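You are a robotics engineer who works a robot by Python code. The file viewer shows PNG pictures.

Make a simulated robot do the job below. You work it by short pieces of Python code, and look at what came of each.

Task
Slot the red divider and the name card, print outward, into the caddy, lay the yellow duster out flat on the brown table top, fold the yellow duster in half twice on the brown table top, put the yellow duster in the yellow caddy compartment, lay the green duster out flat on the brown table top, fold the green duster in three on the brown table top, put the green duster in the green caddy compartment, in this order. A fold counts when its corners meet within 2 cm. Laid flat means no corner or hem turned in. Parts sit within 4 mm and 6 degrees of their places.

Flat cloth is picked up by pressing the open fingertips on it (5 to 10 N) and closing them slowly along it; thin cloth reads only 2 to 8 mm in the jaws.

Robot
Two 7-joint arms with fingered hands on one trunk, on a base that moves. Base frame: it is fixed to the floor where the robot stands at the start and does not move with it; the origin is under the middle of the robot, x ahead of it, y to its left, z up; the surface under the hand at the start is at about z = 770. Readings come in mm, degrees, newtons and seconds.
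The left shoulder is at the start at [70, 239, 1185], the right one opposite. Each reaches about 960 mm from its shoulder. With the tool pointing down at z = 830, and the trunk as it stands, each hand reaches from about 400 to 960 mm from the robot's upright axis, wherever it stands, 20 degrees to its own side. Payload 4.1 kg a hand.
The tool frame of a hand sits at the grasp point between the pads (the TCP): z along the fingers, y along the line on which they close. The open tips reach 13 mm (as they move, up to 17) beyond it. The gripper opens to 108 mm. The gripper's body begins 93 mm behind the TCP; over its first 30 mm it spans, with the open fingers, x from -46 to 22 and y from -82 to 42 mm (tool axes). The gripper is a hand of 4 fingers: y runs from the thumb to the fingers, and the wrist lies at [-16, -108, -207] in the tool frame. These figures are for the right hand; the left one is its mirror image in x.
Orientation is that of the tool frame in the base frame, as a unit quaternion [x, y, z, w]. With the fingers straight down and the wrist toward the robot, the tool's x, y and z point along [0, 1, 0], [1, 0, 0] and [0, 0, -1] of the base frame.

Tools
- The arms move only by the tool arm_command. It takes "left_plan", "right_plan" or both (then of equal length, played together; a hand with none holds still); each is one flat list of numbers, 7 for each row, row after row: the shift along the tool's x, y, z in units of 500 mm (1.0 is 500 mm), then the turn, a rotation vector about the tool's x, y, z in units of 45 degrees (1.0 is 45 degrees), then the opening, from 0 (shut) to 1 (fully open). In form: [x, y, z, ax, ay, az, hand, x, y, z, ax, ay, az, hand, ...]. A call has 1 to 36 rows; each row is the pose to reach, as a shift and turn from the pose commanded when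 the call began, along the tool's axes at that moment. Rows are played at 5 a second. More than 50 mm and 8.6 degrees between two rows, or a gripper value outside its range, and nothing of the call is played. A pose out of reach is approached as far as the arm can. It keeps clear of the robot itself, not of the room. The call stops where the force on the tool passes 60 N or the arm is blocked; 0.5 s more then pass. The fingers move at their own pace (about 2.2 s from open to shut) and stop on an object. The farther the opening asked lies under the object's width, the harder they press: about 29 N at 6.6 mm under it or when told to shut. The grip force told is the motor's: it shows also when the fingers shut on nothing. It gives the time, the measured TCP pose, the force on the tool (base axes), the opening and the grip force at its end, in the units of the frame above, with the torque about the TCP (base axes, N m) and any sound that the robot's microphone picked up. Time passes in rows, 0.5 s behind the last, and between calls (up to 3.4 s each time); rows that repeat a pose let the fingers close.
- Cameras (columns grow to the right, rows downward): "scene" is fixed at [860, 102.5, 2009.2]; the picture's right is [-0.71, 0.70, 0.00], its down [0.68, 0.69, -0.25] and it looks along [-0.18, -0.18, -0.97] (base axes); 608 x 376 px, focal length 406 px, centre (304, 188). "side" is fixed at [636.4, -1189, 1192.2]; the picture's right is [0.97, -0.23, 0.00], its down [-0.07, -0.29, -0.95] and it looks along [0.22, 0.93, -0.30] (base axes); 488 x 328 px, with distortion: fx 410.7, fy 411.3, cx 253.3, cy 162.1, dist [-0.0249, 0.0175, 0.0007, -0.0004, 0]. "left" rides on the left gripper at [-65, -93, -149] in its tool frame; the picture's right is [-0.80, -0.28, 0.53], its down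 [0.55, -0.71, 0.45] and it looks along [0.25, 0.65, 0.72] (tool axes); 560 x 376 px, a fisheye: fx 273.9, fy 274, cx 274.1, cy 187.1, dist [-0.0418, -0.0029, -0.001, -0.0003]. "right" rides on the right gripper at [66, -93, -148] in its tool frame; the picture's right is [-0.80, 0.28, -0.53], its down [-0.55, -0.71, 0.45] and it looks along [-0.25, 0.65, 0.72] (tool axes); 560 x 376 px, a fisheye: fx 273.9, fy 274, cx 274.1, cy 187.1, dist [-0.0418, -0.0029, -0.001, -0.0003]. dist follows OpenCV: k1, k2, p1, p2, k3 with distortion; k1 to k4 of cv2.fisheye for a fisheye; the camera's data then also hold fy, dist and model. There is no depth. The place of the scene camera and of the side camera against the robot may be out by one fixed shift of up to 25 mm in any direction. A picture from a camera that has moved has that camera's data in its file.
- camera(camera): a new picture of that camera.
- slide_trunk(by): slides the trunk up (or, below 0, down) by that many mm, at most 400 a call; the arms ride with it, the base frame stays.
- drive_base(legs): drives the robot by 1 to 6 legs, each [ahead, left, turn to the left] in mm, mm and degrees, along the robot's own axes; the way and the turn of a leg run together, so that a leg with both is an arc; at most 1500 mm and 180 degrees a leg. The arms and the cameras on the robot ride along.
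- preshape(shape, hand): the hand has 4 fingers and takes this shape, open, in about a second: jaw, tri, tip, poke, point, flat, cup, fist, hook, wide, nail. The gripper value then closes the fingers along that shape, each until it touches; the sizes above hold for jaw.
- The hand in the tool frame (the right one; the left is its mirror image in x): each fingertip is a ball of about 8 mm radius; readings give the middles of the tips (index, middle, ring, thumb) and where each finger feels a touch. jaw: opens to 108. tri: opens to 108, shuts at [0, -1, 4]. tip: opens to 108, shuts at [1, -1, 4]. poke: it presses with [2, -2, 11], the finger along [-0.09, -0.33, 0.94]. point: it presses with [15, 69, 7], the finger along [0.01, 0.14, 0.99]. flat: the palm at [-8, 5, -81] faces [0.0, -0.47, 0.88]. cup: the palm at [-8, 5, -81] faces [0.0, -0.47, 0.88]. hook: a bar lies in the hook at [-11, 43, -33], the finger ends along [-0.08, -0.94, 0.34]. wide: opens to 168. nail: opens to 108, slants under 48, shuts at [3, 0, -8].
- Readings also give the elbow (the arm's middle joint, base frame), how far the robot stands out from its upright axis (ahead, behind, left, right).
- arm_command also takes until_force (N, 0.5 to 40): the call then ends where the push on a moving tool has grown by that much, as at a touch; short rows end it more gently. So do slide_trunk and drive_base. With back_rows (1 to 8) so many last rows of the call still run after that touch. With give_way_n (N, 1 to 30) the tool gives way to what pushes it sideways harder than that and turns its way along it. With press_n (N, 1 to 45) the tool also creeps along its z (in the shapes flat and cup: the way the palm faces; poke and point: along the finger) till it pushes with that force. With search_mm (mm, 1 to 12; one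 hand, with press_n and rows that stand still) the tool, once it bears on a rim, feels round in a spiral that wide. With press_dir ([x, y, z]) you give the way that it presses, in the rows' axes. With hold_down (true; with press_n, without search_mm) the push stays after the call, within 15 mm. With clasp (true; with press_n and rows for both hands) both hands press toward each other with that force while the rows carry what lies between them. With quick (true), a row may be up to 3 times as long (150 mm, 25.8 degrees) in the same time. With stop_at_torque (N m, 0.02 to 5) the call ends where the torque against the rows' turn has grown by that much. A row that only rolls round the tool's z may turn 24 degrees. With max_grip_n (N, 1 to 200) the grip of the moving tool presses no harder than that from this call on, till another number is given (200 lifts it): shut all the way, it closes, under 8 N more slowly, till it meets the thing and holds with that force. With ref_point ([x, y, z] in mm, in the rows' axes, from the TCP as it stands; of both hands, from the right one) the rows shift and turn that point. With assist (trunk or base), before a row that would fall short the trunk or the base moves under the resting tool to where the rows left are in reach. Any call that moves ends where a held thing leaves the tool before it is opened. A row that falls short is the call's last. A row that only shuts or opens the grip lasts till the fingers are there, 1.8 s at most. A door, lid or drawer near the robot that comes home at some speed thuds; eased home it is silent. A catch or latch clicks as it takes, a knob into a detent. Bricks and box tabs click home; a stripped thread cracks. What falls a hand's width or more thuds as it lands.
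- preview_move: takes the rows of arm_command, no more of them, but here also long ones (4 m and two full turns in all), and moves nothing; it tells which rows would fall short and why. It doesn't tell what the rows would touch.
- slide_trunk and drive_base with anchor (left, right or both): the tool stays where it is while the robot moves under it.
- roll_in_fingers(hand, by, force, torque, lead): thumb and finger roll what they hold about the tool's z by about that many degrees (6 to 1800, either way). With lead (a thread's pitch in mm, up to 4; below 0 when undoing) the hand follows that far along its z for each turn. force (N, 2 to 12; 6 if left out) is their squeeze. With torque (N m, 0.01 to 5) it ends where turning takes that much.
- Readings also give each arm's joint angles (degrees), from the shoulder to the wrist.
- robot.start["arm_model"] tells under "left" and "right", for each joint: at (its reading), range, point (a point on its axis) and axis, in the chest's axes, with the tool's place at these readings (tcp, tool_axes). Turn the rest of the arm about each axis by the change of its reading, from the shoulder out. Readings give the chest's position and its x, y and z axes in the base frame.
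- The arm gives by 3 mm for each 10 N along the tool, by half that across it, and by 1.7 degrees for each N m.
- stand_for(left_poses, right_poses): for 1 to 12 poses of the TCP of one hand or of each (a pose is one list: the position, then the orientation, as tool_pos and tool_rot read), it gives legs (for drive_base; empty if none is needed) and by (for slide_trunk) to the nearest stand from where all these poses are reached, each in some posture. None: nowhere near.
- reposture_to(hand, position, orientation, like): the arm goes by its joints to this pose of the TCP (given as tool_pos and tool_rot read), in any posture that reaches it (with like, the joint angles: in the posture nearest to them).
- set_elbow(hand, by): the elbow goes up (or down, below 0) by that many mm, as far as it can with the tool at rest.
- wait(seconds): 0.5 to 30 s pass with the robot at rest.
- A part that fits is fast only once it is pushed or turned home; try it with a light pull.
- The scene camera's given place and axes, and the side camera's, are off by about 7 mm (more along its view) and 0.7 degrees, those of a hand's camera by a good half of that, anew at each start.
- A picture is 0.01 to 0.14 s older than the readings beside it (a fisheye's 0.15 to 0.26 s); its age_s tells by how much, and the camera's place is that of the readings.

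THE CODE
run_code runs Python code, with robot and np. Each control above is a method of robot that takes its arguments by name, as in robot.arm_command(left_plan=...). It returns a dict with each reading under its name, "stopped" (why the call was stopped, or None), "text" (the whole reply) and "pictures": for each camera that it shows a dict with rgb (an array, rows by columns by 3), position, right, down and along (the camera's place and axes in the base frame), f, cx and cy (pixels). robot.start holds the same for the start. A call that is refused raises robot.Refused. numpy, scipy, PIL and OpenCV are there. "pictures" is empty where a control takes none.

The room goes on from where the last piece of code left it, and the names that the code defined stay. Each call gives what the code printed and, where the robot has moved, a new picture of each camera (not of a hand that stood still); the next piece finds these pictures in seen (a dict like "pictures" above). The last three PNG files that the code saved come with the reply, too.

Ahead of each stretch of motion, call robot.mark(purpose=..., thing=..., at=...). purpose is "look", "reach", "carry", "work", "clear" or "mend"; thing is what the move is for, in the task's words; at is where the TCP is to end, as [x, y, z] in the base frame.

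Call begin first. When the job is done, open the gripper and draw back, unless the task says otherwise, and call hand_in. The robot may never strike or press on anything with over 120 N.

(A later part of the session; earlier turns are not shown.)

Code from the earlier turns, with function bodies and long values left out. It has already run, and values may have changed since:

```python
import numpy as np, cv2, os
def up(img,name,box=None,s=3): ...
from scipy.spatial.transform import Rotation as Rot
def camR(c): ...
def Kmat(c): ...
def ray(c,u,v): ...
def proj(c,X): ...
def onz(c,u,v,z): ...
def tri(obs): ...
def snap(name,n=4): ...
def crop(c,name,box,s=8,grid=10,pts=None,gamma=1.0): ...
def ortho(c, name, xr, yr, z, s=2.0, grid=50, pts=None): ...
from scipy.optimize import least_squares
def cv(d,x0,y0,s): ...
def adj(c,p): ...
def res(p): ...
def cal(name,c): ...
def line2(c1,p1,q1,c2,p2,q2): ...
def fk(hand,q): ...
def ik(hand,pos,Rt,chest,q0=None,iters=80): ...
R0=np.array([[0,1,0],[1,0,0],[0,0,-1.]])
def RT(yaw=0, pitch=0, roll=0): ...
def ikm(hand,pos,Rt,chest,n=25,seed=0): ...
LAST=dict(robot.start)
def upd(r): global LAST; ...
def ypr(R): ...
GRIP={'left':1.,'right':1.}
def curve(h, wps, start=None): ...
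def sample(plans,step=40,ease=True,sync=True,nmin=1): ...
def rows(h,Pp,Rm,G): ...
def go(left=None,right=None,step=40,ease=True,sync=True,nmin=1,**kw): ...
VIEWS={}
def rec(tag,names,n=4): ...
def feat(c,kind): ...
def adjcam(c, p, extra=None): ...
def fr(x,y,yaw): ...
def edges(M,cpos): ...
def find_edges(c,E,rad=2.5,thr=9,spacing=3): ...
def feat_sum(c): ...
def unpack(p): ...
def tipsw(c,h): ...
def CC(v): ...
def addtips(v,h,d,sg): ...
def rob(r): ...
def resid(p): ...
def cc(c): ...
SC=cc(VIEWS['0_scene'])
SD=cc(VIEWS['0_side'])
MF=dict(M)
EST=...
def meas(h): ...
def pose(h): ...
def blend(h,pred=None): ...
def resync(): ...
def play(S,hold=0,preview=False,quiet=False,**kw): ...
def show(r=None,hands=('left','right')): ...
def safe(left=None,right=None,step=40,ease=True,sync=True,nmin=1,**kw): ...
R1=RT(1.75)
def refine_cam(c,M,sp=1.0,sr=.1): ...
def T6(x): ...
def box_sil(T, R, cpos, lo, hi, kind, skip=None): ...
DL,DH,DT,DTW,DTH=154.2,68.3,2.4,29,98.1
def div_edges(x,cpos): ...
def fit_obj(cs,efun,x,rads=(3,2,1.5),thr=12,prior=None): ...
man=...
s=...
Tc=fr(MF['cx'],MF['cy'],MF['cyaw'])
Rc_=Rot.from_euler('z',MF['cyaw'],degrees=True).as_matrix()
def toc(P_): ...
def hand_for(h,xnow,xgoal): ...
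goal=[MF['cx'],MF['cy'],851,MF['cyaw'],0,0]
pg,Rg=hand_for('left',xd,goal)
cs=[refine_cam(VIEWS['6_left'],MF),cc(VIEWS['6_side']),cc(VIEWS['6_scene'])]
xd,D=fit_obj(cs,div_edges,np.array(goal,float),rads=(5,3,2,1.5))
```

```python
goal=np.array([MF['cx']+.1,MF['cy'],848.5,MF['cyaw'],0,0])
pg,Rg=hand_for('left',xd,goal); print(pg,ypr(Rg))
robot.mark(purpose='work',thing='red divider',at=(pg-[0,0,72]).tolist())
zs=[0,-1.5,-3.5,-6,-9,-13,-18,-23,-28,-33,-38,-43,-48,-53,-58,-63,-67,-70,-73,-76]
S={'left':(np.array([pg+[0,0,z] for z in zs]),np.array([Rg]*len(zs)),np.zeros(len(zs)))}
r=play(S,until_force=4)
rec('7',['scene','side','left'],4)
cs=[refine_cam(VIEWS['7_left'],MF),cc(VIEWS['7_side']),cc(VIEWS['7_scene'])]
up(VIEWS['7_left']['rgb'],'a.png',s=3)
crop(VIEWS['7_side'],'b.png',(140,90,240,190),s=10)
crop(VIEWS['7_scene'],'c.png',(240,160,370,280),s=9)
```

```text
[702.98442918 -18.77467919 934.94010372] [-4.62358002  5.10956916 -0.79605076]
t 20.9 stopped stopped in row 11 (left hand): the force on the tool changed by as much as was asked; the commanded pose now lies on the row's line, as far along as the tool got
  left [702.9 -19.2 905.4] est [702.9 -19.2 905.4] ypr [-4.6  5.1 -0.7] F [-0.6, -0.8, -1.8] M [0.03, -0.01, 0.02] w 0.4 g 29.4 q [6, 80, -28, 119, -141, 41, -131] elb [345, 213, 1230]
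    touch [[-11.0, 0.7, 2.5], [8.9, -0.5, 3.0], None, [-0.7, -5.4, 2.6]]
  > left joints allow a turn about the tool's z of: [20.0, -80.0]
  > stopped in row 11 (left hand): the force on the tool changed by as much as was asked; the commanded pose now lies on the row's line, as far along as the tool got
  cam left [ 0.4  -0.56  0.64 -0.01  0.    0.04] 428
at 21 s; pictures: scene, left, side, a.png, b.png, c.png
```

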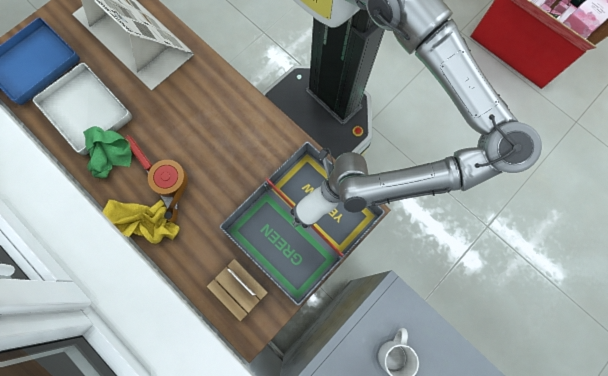

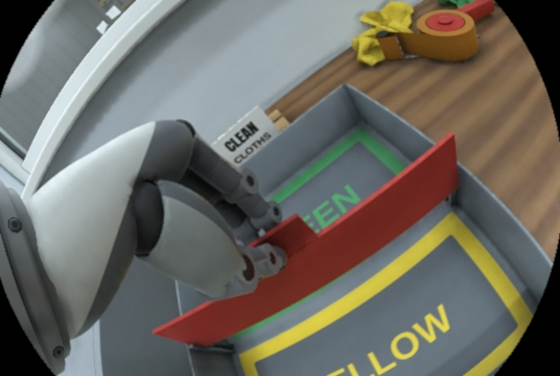

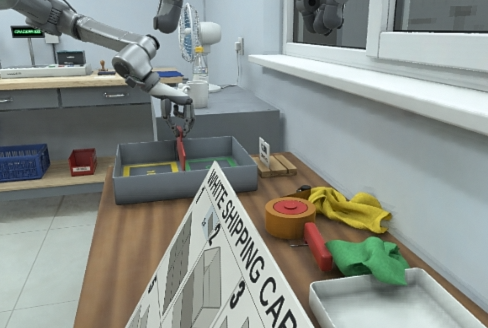

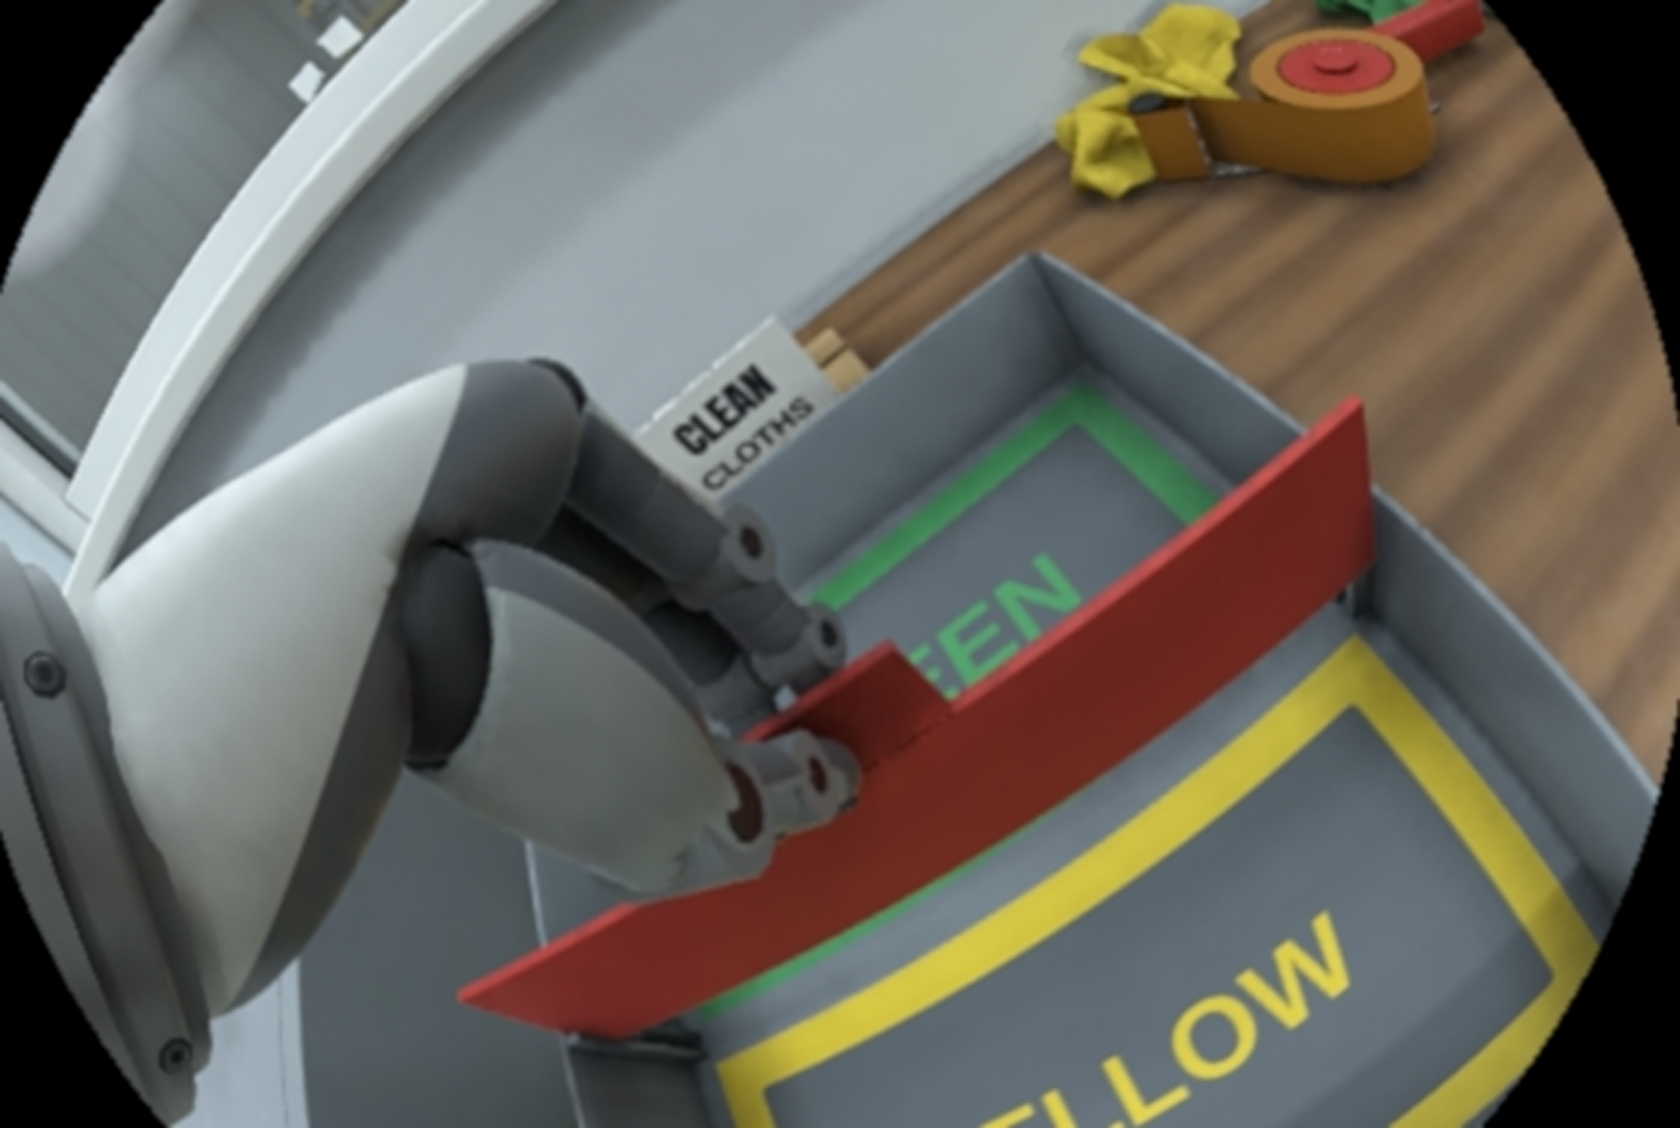

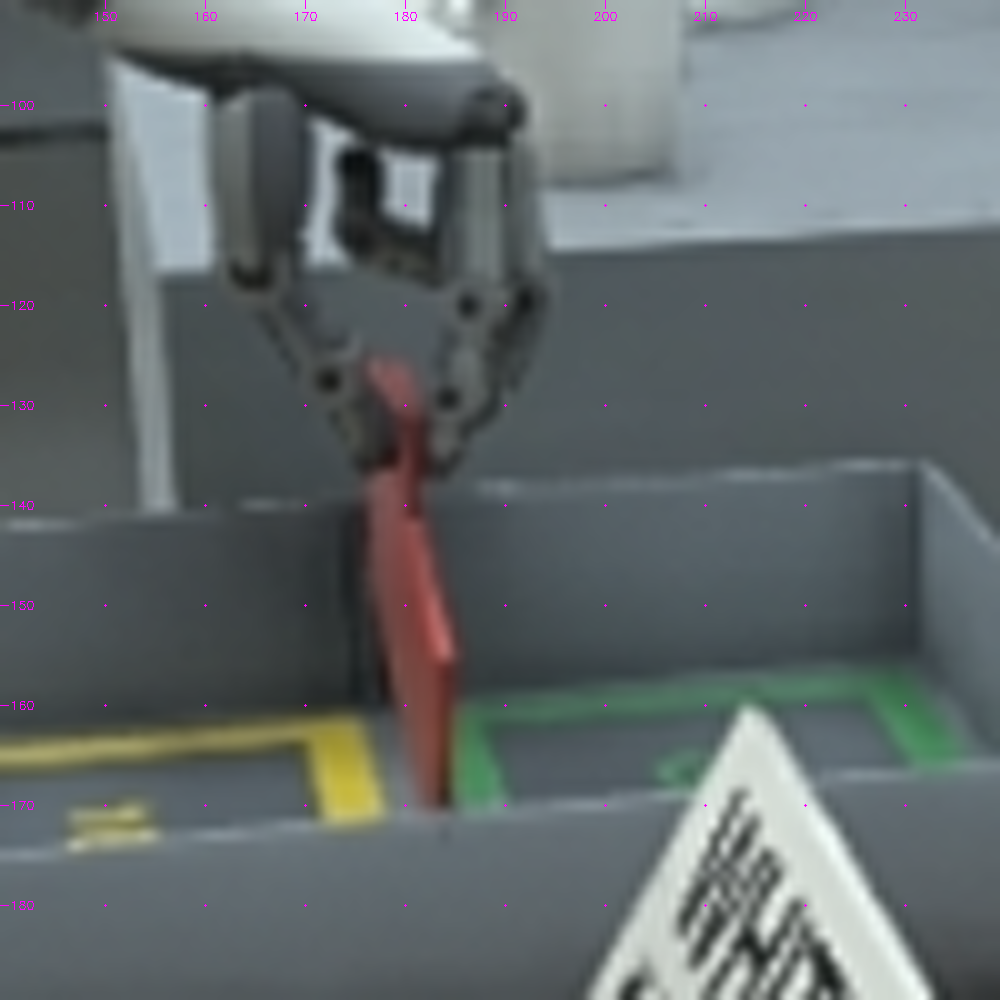

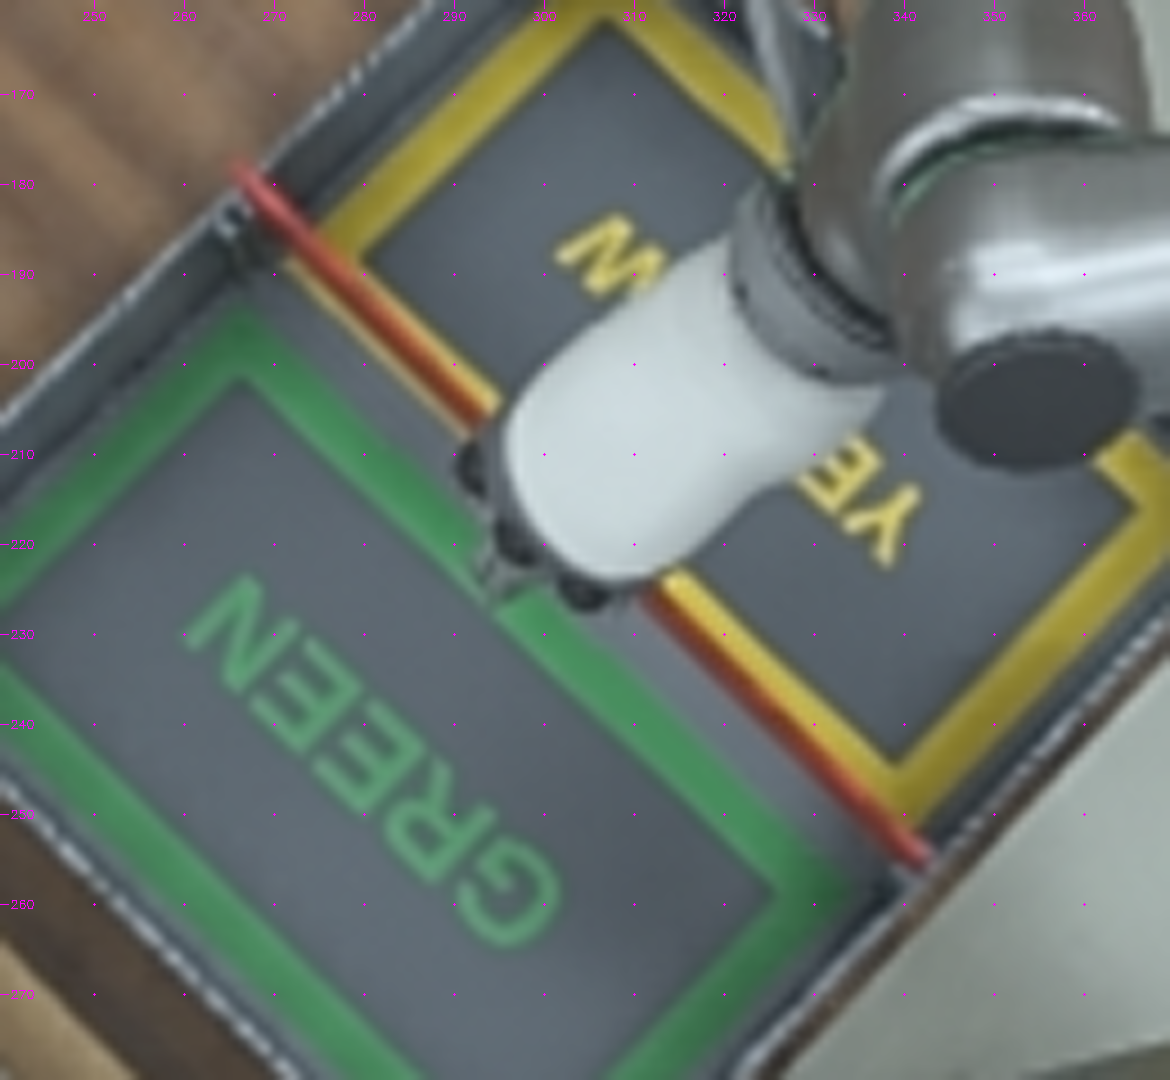

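```python
x0=np.array([MF['cx']-4,MF['cy'],820,MF['cyaw']-2,0,0])
xd,D=fit_obj(cs,div_edges,x0,rads=(6,4,3,2,1.5)); print(xd.round(2))
def ends(xd): print('ends in caddy frame bottom',[toc(T6(xd)[0]([0,s*DL,0])).round(1).tolist() for s in(-1,1)],'top',[toc(T6(xd)[0]([0,s*DL,DH])).round(1).tolist() for s in(-1,1)])
ends(xd)
crop(VIEWS['7_left'],'a.png',(410,140,490,220),s=12,gamma=.7,grid=10)
crop(VIEWS['7_left'],'b.png',(170,300,260,370),s=12,gamma=.6)
crop(VIEWS['6_left'],'c.png',(180,300,270,370),s=12,gamma=.6)
```

```text
n [367, 38, 84] med 0.31 sd [0.05 0.06 0.11 0.02 0.04 0.04]
[ 6.9655e+02 -1.8530e+01  8.2009e+02 -9.0000e-02  2.1200e+00  1.2500e+00]
ends in caddy frame bottom [[-9.4, -153.2, 816.7], [0.6, 155.0, 823.4]] top [[-6.9, -154.7, 885.0], [3.1, 153.4, 891.7]]
at 21 s; pictures: a.png, b.png, c.png
```

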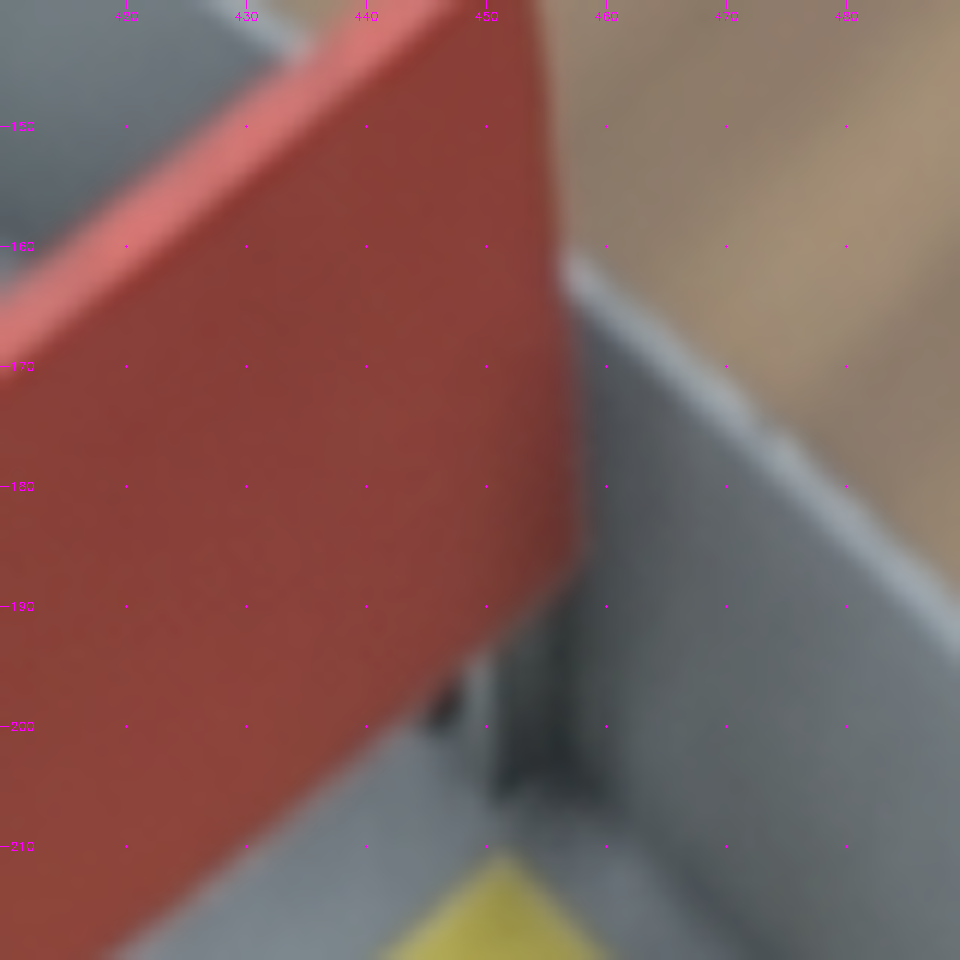

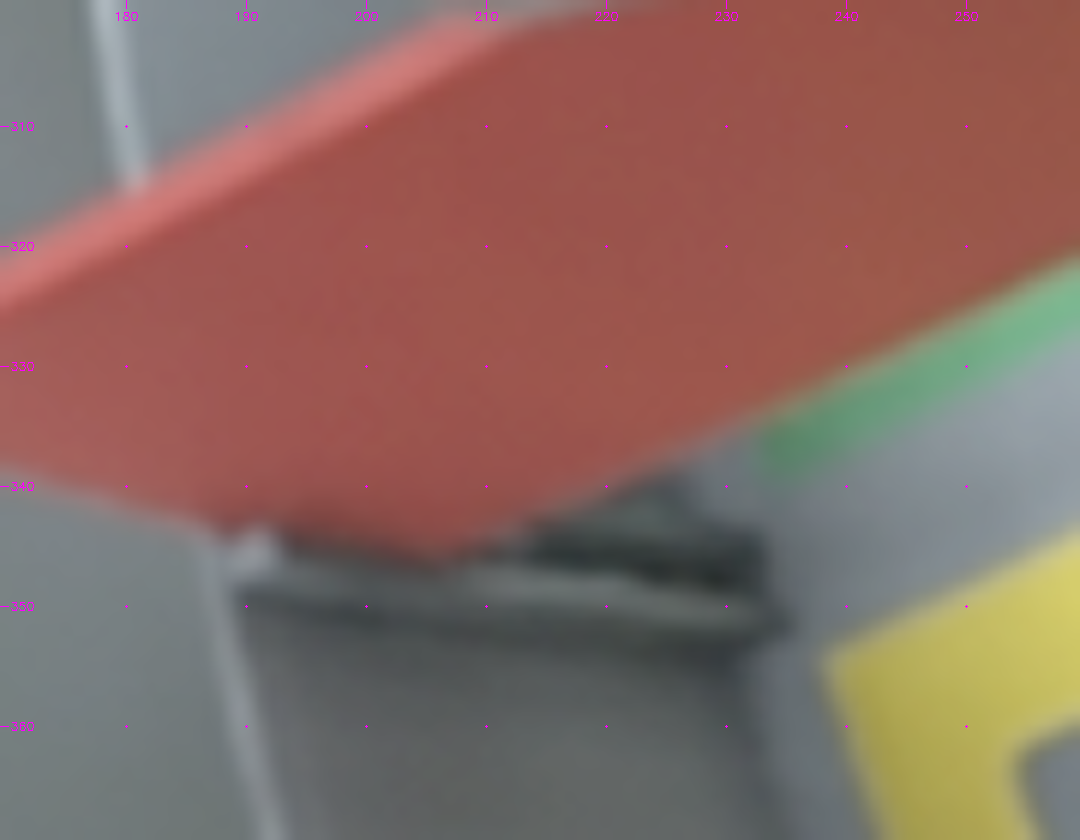

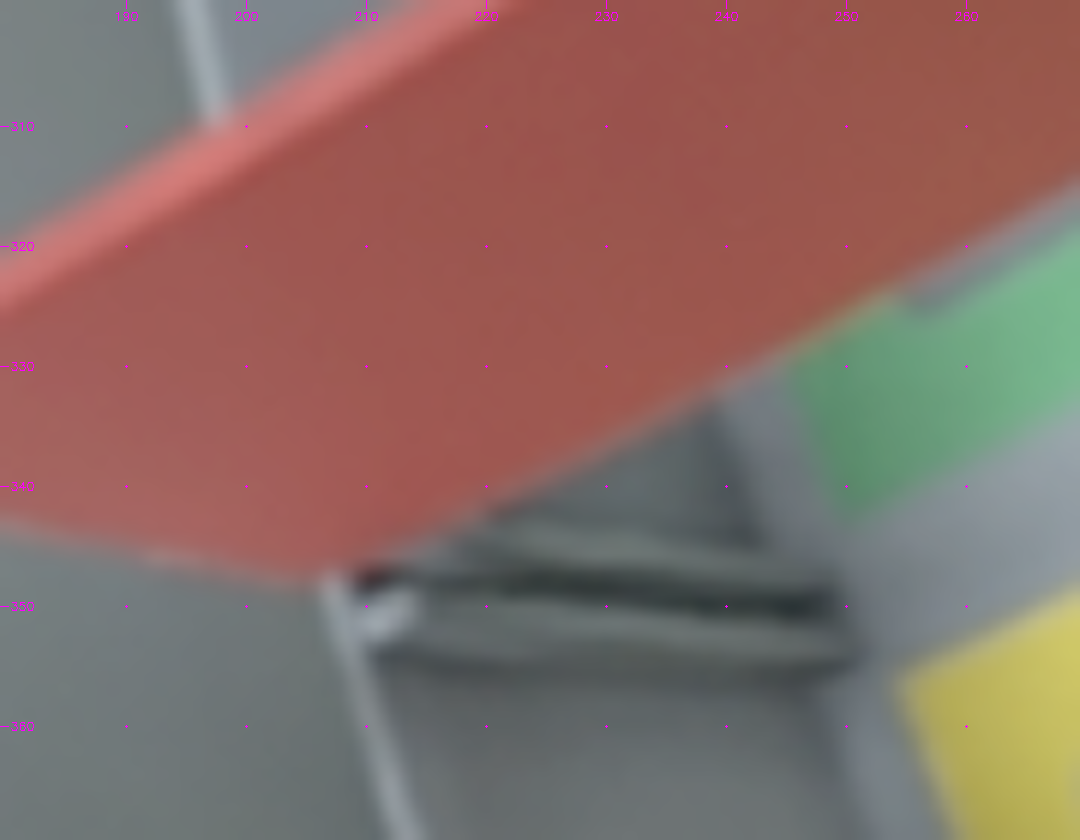

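```python
def goal_ends(er,el,pitch=0):
    A=Tc(er); B=Tc(el); m=(A+B)/2; d=B-A
    return np.array([*m,np.degrees(np.arctan2(-d[0],d[1])),pitch,np.degrees(np.arcsin(d[2]/np.linalg.norm(d)))])
g1=goal_ends([-9.4,-154,835],[.4,154,832],1.5)
g2=goal_ends([-9.2,-154,849],[.3,154,838],1.0)
g3=goal_ends([0,-154,848.5],[0,154,838],0.3)
W=[hand_for('left',xd,g) for g in(g1,g2,g3)]
for w in W: print(w[0].round(1),ypr(w[1]).round(1))
robot.mark(purpose='mend',thing='red divider',at=W[-1][0].tolist())
S={'left':(np.array([(pose('left')[0]+W[0][0])/2,W[0][0],(W[0][0]+W[1][0])/2,W[1][0],W[1][0],W[2][0]]),np.array([pose('left')[1],W[0][1],W[1][1],W[1][1],W[1][1],W[2][1]]),np.zeros(6))}
play(S)
def look_div(tag,x0,rads=(5,3,2,1.5)):
    global cs
    rec(tag,['scene','side','left'],4)
    cs=[refine_cam(VIEWS[tag+'_left'],MF),cc(VIEWS[tag+'_side']),cc(VIEWS[tag+'_scene'])]
    xd,D=fit_obj(cs,div_edges,np.array(x0,float),rads=rads); print(np.round(xd,2).tolist()); ends(xd)
    crop(VIEWS[tag+'_left'],'a.png',(410,130,490,220),s=10,gamma=.7,grid=10)
    crop(VIEWS[tag+'_left'],'b.png',(170,300,270,370),s=10,gamma=.6)
    return xd
xd=look_div('8',g3)
```

```text
[701.9 -17.4 918.9] [-4.4  5.9 -2.4]
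[701.2 -15.2 928.8] [-4.1  6.5 -3.9]
[704.5 -15.1 928.6] [-2.4  7.2 -3.8]
t 22.7 stopped None
  left [706.1 -13.6 931.7] est [705.  -14.7 929.5] ypr [-2.2  7.1 -3.8] F [1.1, -0.6, -1.7] M [0.04, -0.03, -0.04] w 0.3 g 28.6 q [4, 84, -25, 120, -139, 39, -127] elb [334, 217, 1252]
    touch [[-10.8, 0.0, 4.1], [9.4, -1.3, 2.6], None, [-1.7, -4.3, 3.7]]
  > left joints allow a turn about the tool's z of: [20.0, -360.0]
  cam left [ 0.39 -0.81 -0.39 -0.14  0.14 -0.07] 429
  n [370, 22, 85] med 0.27 sd [0.05 0.05 0.1  0.02 0.04 0.04]
[692.5, -21.11, 844.31, -1.79, 5.48, -3.18]
ends in caddy frame bottom [[-17.1, -155.3, 852.8], [0.1, 152.2, 835.8]] top [[-10.4, -151.9, 920.7], [6.8, 155.6, 903.7]]
at 23 s; pictures: scene, left, side, a.png, b.png
```

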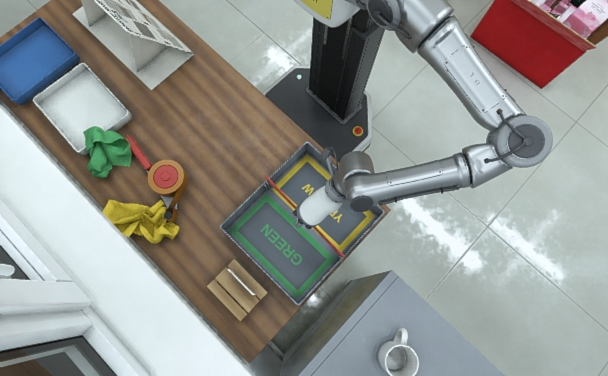

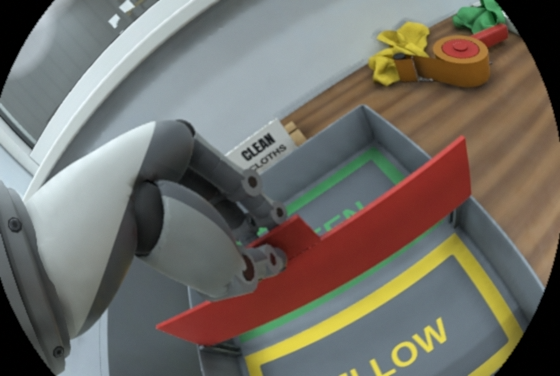

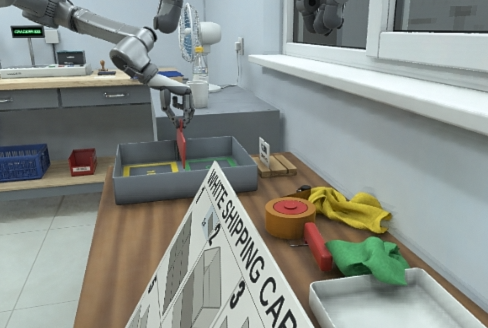

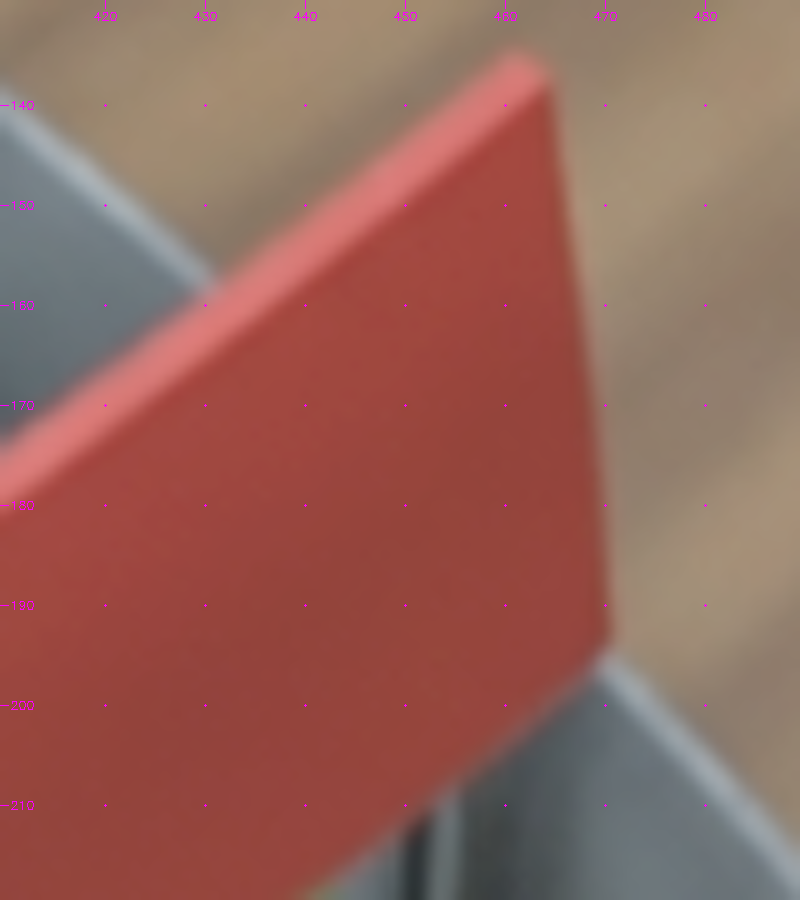

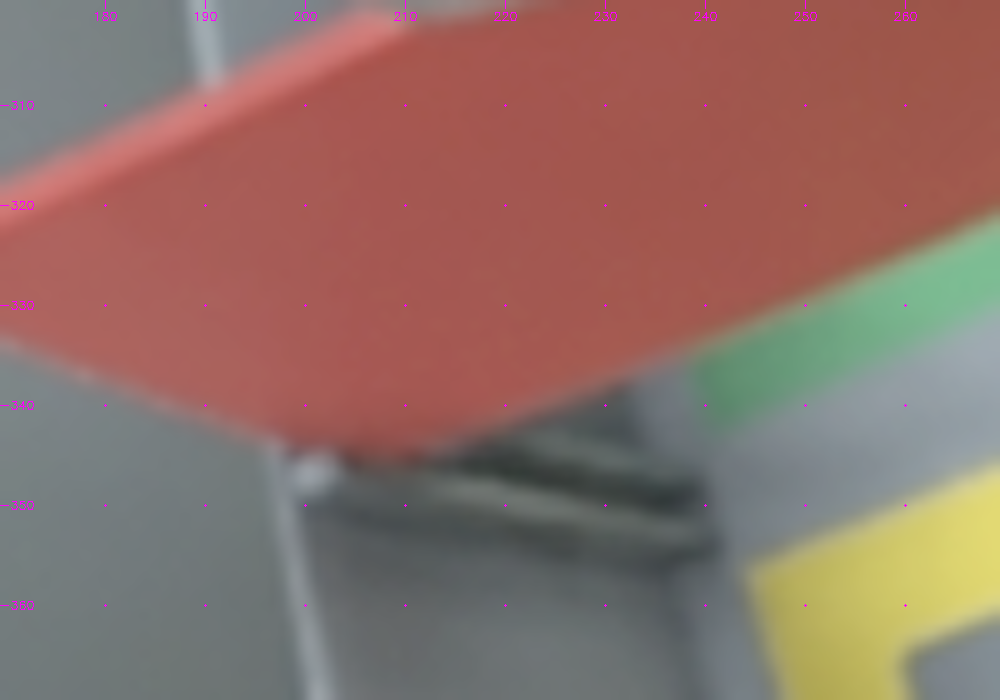

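```python
g=goal_ends([0,-154.3,849],[0,153.4,836],2.0)
pg,Rg=hand_for('left',xd,g); print(pg.round(1),ypr(Rg).round(1))
robot.mark(purpose='mend',thing='red divider',at=pg.tolist())
go(left=[(pg,Rg)],step=7); print(LAST['left_fingertips'])
xd=look_div('9',g)
```

```text
[707.9 -13.9 928.4] [ 1.  10.6 -3. ]
t 24.2 stopped None
  left [708.6 -13.4 928.7] est [708.1 -13.7 928.5] ypr [ 0.8 10.4 -3. ] F [-0.1, 0.7, -0.7] M [0.01, -0.02, -0.02] w 0.7 g 28.7 q [0, 81, -21, 123, -148, 42, -121] elb [324, 214, 1232]
    touch [[-6.0, 0.3, 2.9], [9.8, -0.9, 3.0], None, [-0.1, -3.9, 2.0]]
  > left joints allow a turn about the tool's z of: [20.0, -360.0]
[[-5.2, 4.4, 4.0], [10.8, 2.8, 3.7], [26.6, -5.2, -70.5], [-1.5, -10.6, 2.5]]
  cam left [-0.21 -1.69 -0.78 -0.1   0.07 -0.03] 472
  n [194, 12, 27] med 1.07 sd [0.19 0.26 0.42 0.07 0.16 0.1 ]
[695.43, -24.34, 849.52, 0.7, 1.78, -4.61]
ends in caddy frame bottom [[-8.0, -158.5, 861.9], [-3.3, 148.8, 837.1]] top [[-5.8, -153.1, 930.0], [-1.1, 154.3, 905.2]]
at 24 s; pictures: scene, left, side, a.png, b.png
```

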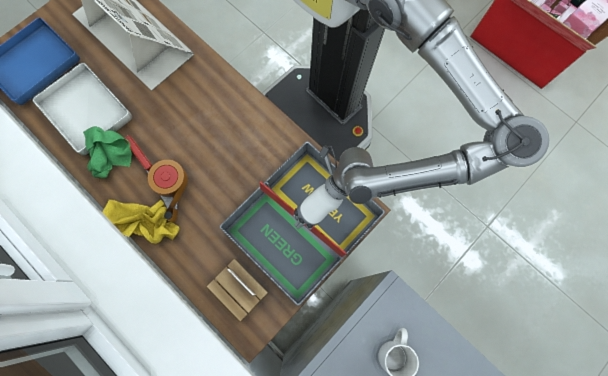

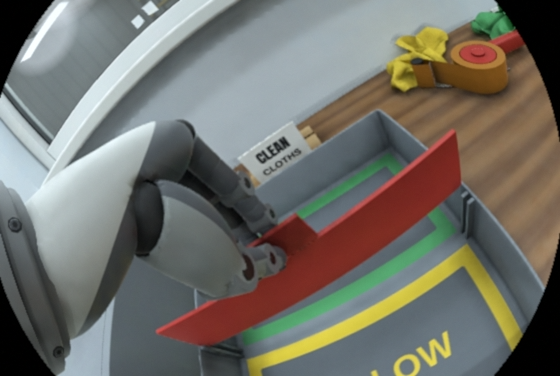

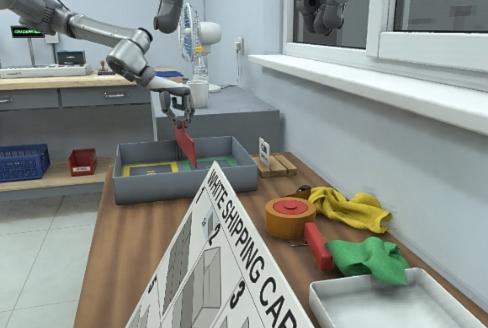

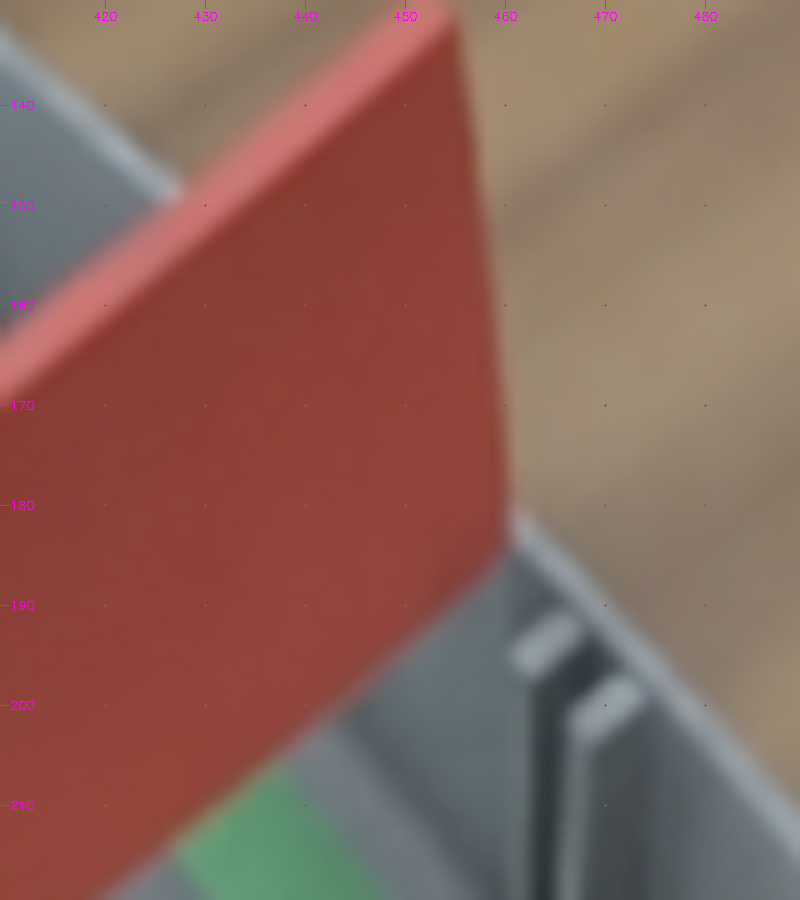

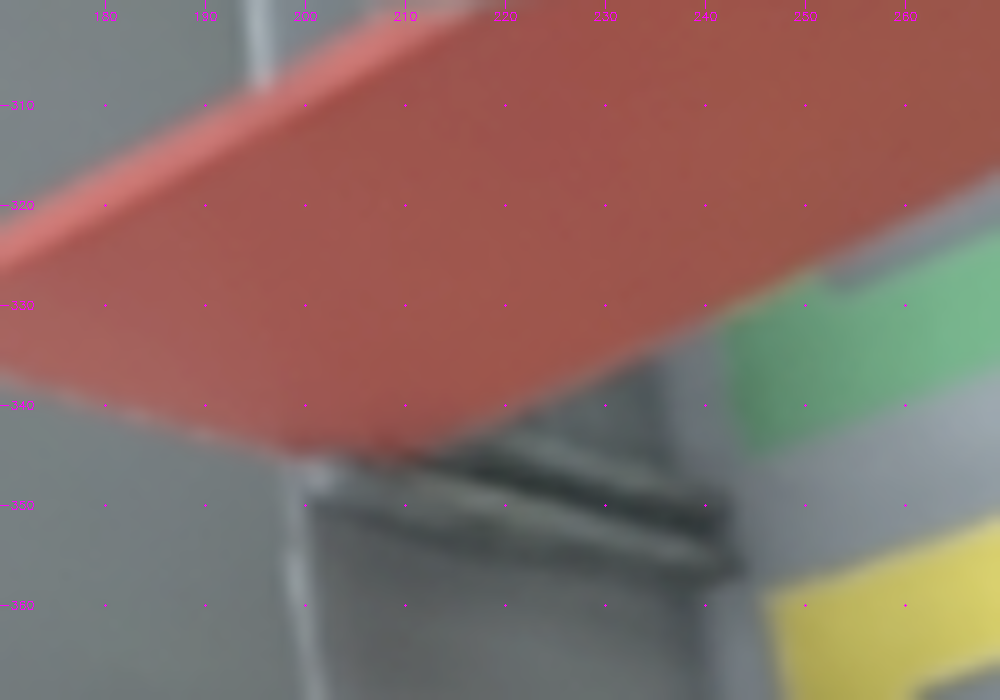

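```python
def best_div(cs,x0,quiet=True):
    import io,contextlib
    best=None
    for dr in(0,10,-10,20,-20):
        for dp in(0,-4,4):
            T,_=T6(np.array(x0,float)); er=toc(T([0,-DL,0]))+[dr,0,0]; el=toc(T([0,DL,0]))
            try:
                with contextlib.redirect_stdout(io.StringIO()):
                    x,D=fit_obj(cs,div_edges,goal_ends(er,el,x0[4]+dp),rads=(6,4,2,1.2))
            except Exception as e: continue
            n=sum(len(d[1]) for d in D)
            if best is None or n>best[0]: best=(n,x)
            if n>440: return x
    return best[1]
xd=best_div(cs,g); print(np.round(xd,2).tolist()); ends(xd)
XD={'5':[693.07,-17.95,861.66,8.65,4.27,1.38],'6':[701.29,-19.72,849.75,1.23,.68,-.07],'7':[696.55,-18.53,820.09,-.09,2.12,1.25],'8':[692.5,-21.11,844.31,-1.79,5.48,-3.18],'9':xd}
for t,x in XD.items():
    p_,R_=VIEWS[t+'_left']['tool']['left']; T,Rd=T6(np.array(x)); Rh=R_@R0.T
    print(t,'tab in hand',(Rh.T@(T([0,0,84])-p_)).round(1),'rel ypr',Rot.from_matrix(Rh.T@Rd).as_euler('ZYX',degrees=True).round(1),VIEWS[t+'_left']['tips']['left'][[0,1,3]].tolist())
```

```text
[708.93, -18.36, 842.72, 4.5, -2.38, -2.51]
ends in caddy frame bottom [[15.2, -153.2, 849.5], [0.8, 154.6, 836.0]] top [[12.2, -150.3, 917.7], [-2.2, 157.5, 904.1]]
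5 tab in hand [-3.1 -0.5 -0.8] rel ypr [6.9 4.3 1.4] [[-7.4, 5.0, 4.3], [9.5, 3.1, 3.4], [-1.0, -9.0, 2.5]]
6 tab in hand [-2.1 -0.7 -2.3] rel ypr [6.4 5.  1.4] [[-7.4, 5.0, 4.3], [9.5, 3.1, 3.4], [-1.0, -9.0, 2.5]]
7 tab in hand [-3.3 -1.4 -1.1] rel ypr [4.6 7.2 2.3] [[-11.2, 5.3, 5.0], [9.7, 2.5, 3.3], [-1.5, -10.1, 2.1]]
8 tab in hand [-4.4 -2.1 -1.4] rel ypr [ 1.4 12.6  0.7] [[-11.2, 5.3, 5.0], [10.6, 4.5, 3.7], [-0.9, -8.6, 2.1]]
9 tab in hand [-3.3 -1.1 -1.4] rel ypr [4.  7.9 1.1] [[-5.2, 4.4, 4.0], [10.8, 2.8, 3.7], [-1.5, -10.6, 2.5]]
at 24 s; pictures: none, as the robot has not moved
```

```python
for k in range(2):
    r=upd(robot.wait(seconds=0.7)); print(r['t'],LAST['left_fingertips'],LAST['left_grip_force'],r.get('left_touch'),r['left_mean force'],LAST['left_moment'])
    rec('10',['scene','side','left'],2)
    cs=[refine_cam(VIEWS['10_left'],MF),cc(VIEWS['10_side']),cc(VIEWS['10_scene'])]
    xd=best_div(cs,xd); print(np.round(xd,2).tolist()); ends(xd)
```

```text
24.9 [[-11.7, 4.0, 4.2], [10.8, 4.6, 5.2], [26.6, -5.2, -70.5], [-1.5, -10.6, 2.5]] 28.8 [[-12.5, -0.1, 2.5], [10.6, -0.6, 2.5], None, [-1.0, -4.3, 3.2]] [-0.21, -0.16, -0.71] [0.0, 0.01, 0.08]
  cam left [-0.97 -0.95  0.61  0.01  0.01 -0.03] 473
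[706.68, -18.91, 842.7, 3.3, -0.76, -2.41]
ends in caddy frame bottom [[9.9, -153.8, 849.2], [1.6, 154.3, 836.2]] top [[8.9, -150.9, 917.4], [0.6, 157.1, 904.5]]
25.6 [[-8.7, 4.7, 3.8], [9.9, 2.4, 4.4], [26.6, -5.2, -70.5], [-1.5, -10.6, 2.5]] 29.2 [[-9.5, -1.2, 3.2], [10.1, -0.9, 2.5], None, [-1.5, -4.5, 3.0]] [0.12, -0.47, -0.96] [0.02, 0.05, 0.06]
  cam left [-0.86 -1.17  0.89  0.05  0.02 -0.  ] 474
[710.19, -19.19, 842.71, 4.68, -2.76, -2.73]
ends in caddy frame bottom [[16.8, -154.0, 850.1], [1.6, 153.7, 835.4]] top [[13.4, -150.9, 918.2], [-1.8, 156.8, 903.5]]
at 26 s; pictures: scene, side
```

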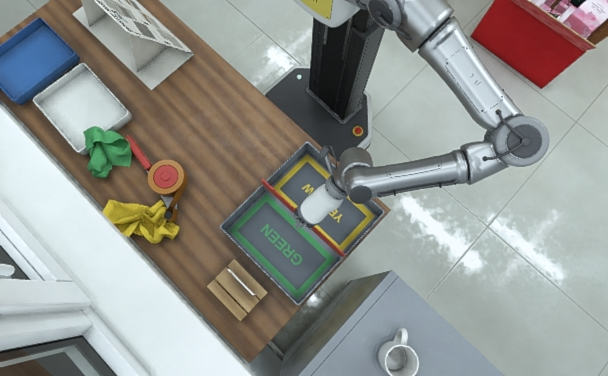

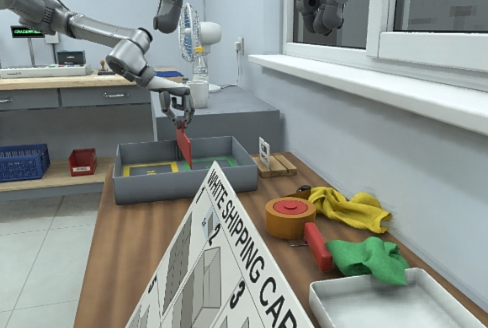

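```python
xm=goal_ends([13.5,-153.7,849.6],[1.3,154.2,835.8],-1.9)
g=goal_ends([1,-154.0,848.5],[0.3,154,836],0.5)
pg,Rg=hand_for('left',xm,g); print(pg.round(1),ypr(Rg).round(1))
robot.mark(purpose='mend',thing='red divider',at=pg.tolist())
go(left=[(pg,Rg)],step=5,max_grip_n=10,hold=2); print(LAST['left_fingertips'])
def look_div(tag,x0,pics=True):
    global cs
    rec(tag,['left','scene','side'],2)
    cs=[refine_cam(VIEWS[tag+'_left'],MF),cc(VIEWS[tag+'_side']),cc(VIEWS[tag+'_scene'])]
    xd=best_div(cs,np.array(x0,float)); print(np.round(xd,2).tolist()); ends(xd)
    if pics:
        crop(VIEWS[tag+'_left'],'a.png',(410,130,490,220),s=10,gamma=.7,grid=10)
        crop(VIEWS[tag+'_left'],'b.png',(170,300,270,370),s=10,gamma=.6)
    return xd
xd=look_div('11',g)
r=upd(robot.wait(seconds=0.5)); print(r['t'],LAST['left_fingertips'],LAST['left_grip_force'],r.get('left_touch'))
xd=look_div('12',xd)
```

```text
[705.1 -14.4 928. ] [-1.2  8.1 -2.9]
t 27.5 stopped None
  left [704.9 -13.6 928.8] est [705.1 -14.2 928.2] ypr [-1.4  8.  -2.7] F [-0.13, 0.05, -0.94] M [0.02, 0.04, 0.02] w 1.3 g 9.9 q [2, 82, -24, 122, -143, 41, -125] elb [331, 215, 1243]
    touch [[-9.9, -0.7, 3.8], [9.4, -1.2, 2.6], None, [0.5, -5.0, 2.9]]
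  > left joints allow a turn about the tool's z of: [20.0, -360.0]
[[-9.6, 5.1, 4.2], [9.6, 3.8, 3.7], [26.6, -5.2, -70.5], [-0.7, -9.9, 1.8]]
  cam left [-0.09 -1.08  0.35 -0.04  0.04 -0.09] 505
[701.84, -18.92, 841.78, 1.58, -0.43, -2.11]
ends in caddy frame bottom [[0.5, -153.7, 847.5], [1.3, 154.5, 836.1]] top [[-0.0, -151.2, 915.7], [0.8, 157.0, 904.3]]
28.0 [[-9.6, 5.1, 4.2], [9.6, 3.8, 3.7], [26.6, -5.2, -70.5], [-0.7, -9.9, 1.8]] 9.5 [[-9.4, -1.6, 4.2], [9.0, -1.7, 2.8], None, [0.5, -4.9, 2.7]]
  cam left [-0.05 -1.09  0.4  -0.04  0.02 -0.09] 506
[701.72, -18.8, 841.68, 1.55, -0.41, -2.04]
ends in caddy frame bottom [[0.3, -153.6, 847.2], [1.3, 154.6, 836.2]] top [[-0.2, -151.2, 915.4], [0.8, 157.0, 904.5]]
at 28 s; pictures: scene, left, side, a.png, b.png
```

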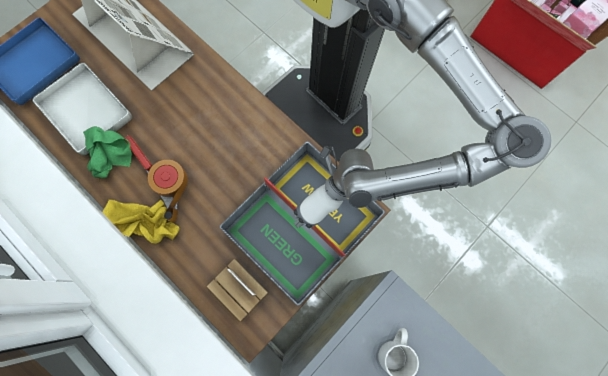

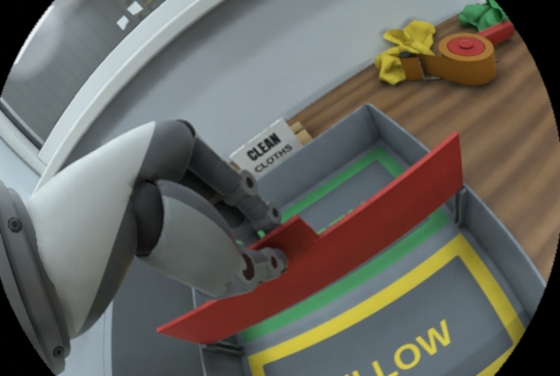

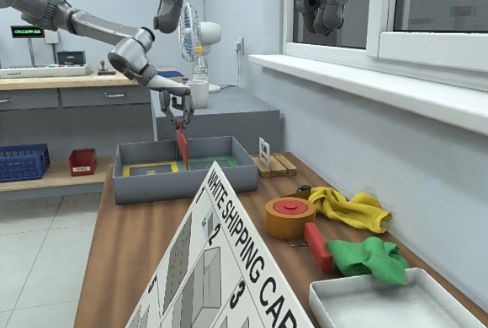

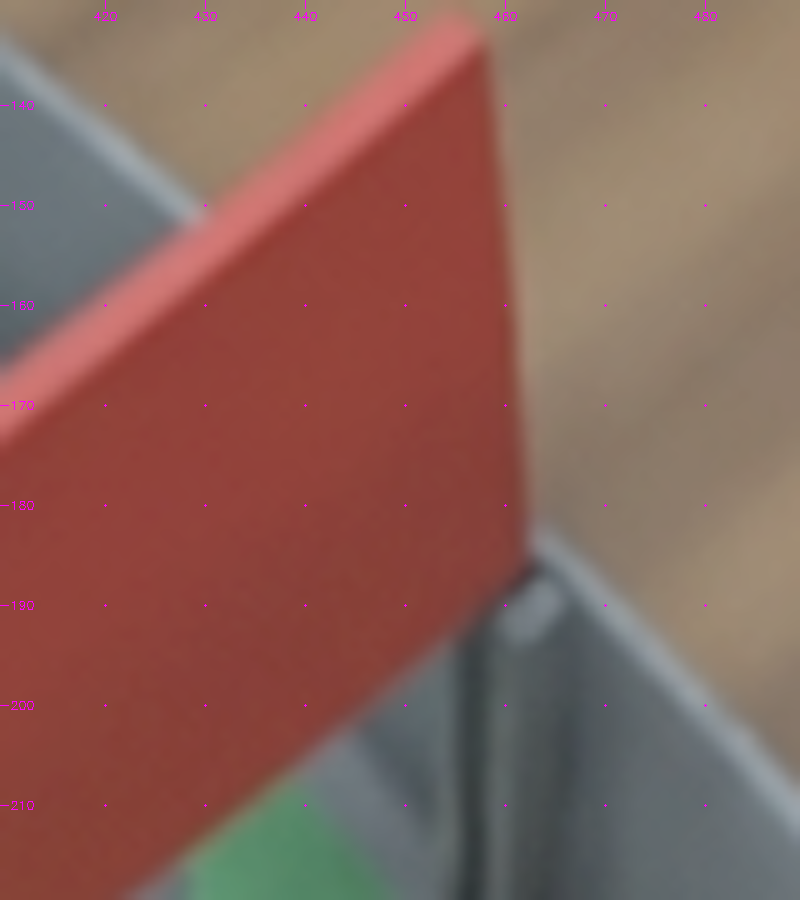

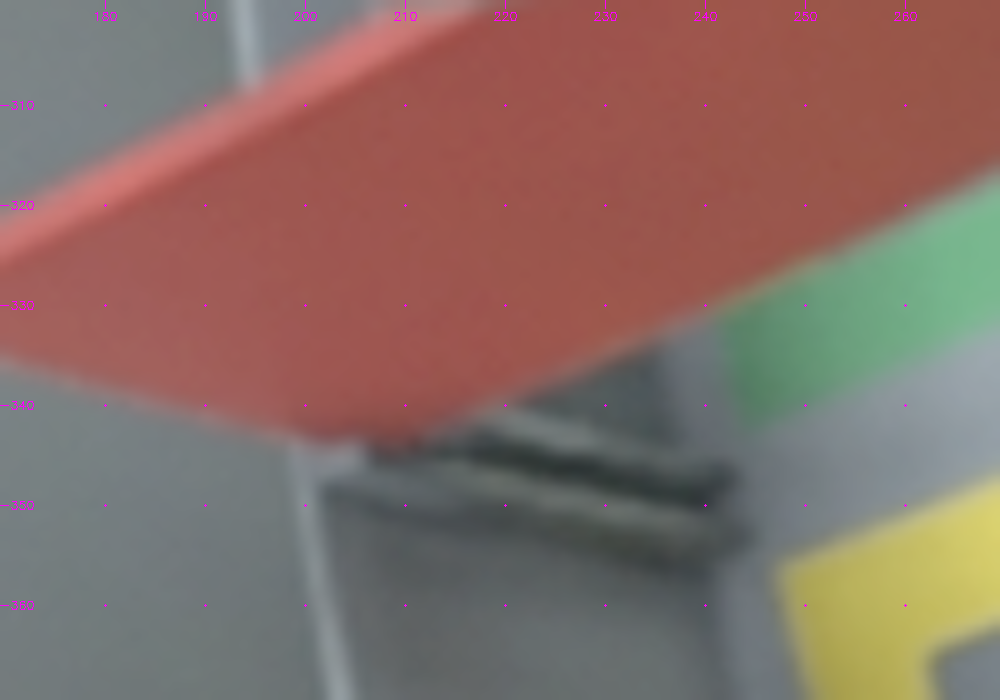

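```python
gs=[goal_ends([.3,-153.7,zr],[1.2,154.6,zl],-.3) for zr,zl in[(844,836),(841,835.5),(837,834),(832,831),(827,827)]]
W=[hand_for('left',xd,g) for g in gs]
robot.mark(purpose='work',thing='red divider',at=W[-1][0].tolist())
S={'left':(np.array([w[0] for w in W]),np.array([w[1] for w in W]),np.zeros(len(W)))}
play(S,until_force=4)
xd=look_div('13',gs[-1])
```

```text
t 29.5 stopped None
  left [704.5 -16.1 914.3] est [705.1 -16.9 913.8] ypr [-1.5  7.8 -0.9] F [0.4, -0.1, -1.0] M [0.04, 0.04, 0.03] w 1.3 g 10.2 q [3, 80, -25, 122, -146, 44, -125] elb [334, 209, 1225]
    touch [[-10.3, -1.7, 4.2], [9.1, -2.2, 2.3], None, [-0.1, -5.2, 2.8]]
  > left joints allow a turn about the tool's z of: [20.0, -360.0]
  cam left [-0.97 -0.64  0.19 -0.02  0.05  0.04] 447
[702.25, -18.32, 828.12, 1.63, -0.66, -0.08]
ends in caddy frame bottom [[1.1, -153.2, 828.3], [1.6, 155.2, 827.9]] top [[0.3, -153.1, 896.6], [0.8, 155.3, 896.2]]
at 29 s; pictures: scene, left, side, a.png, b.png
```

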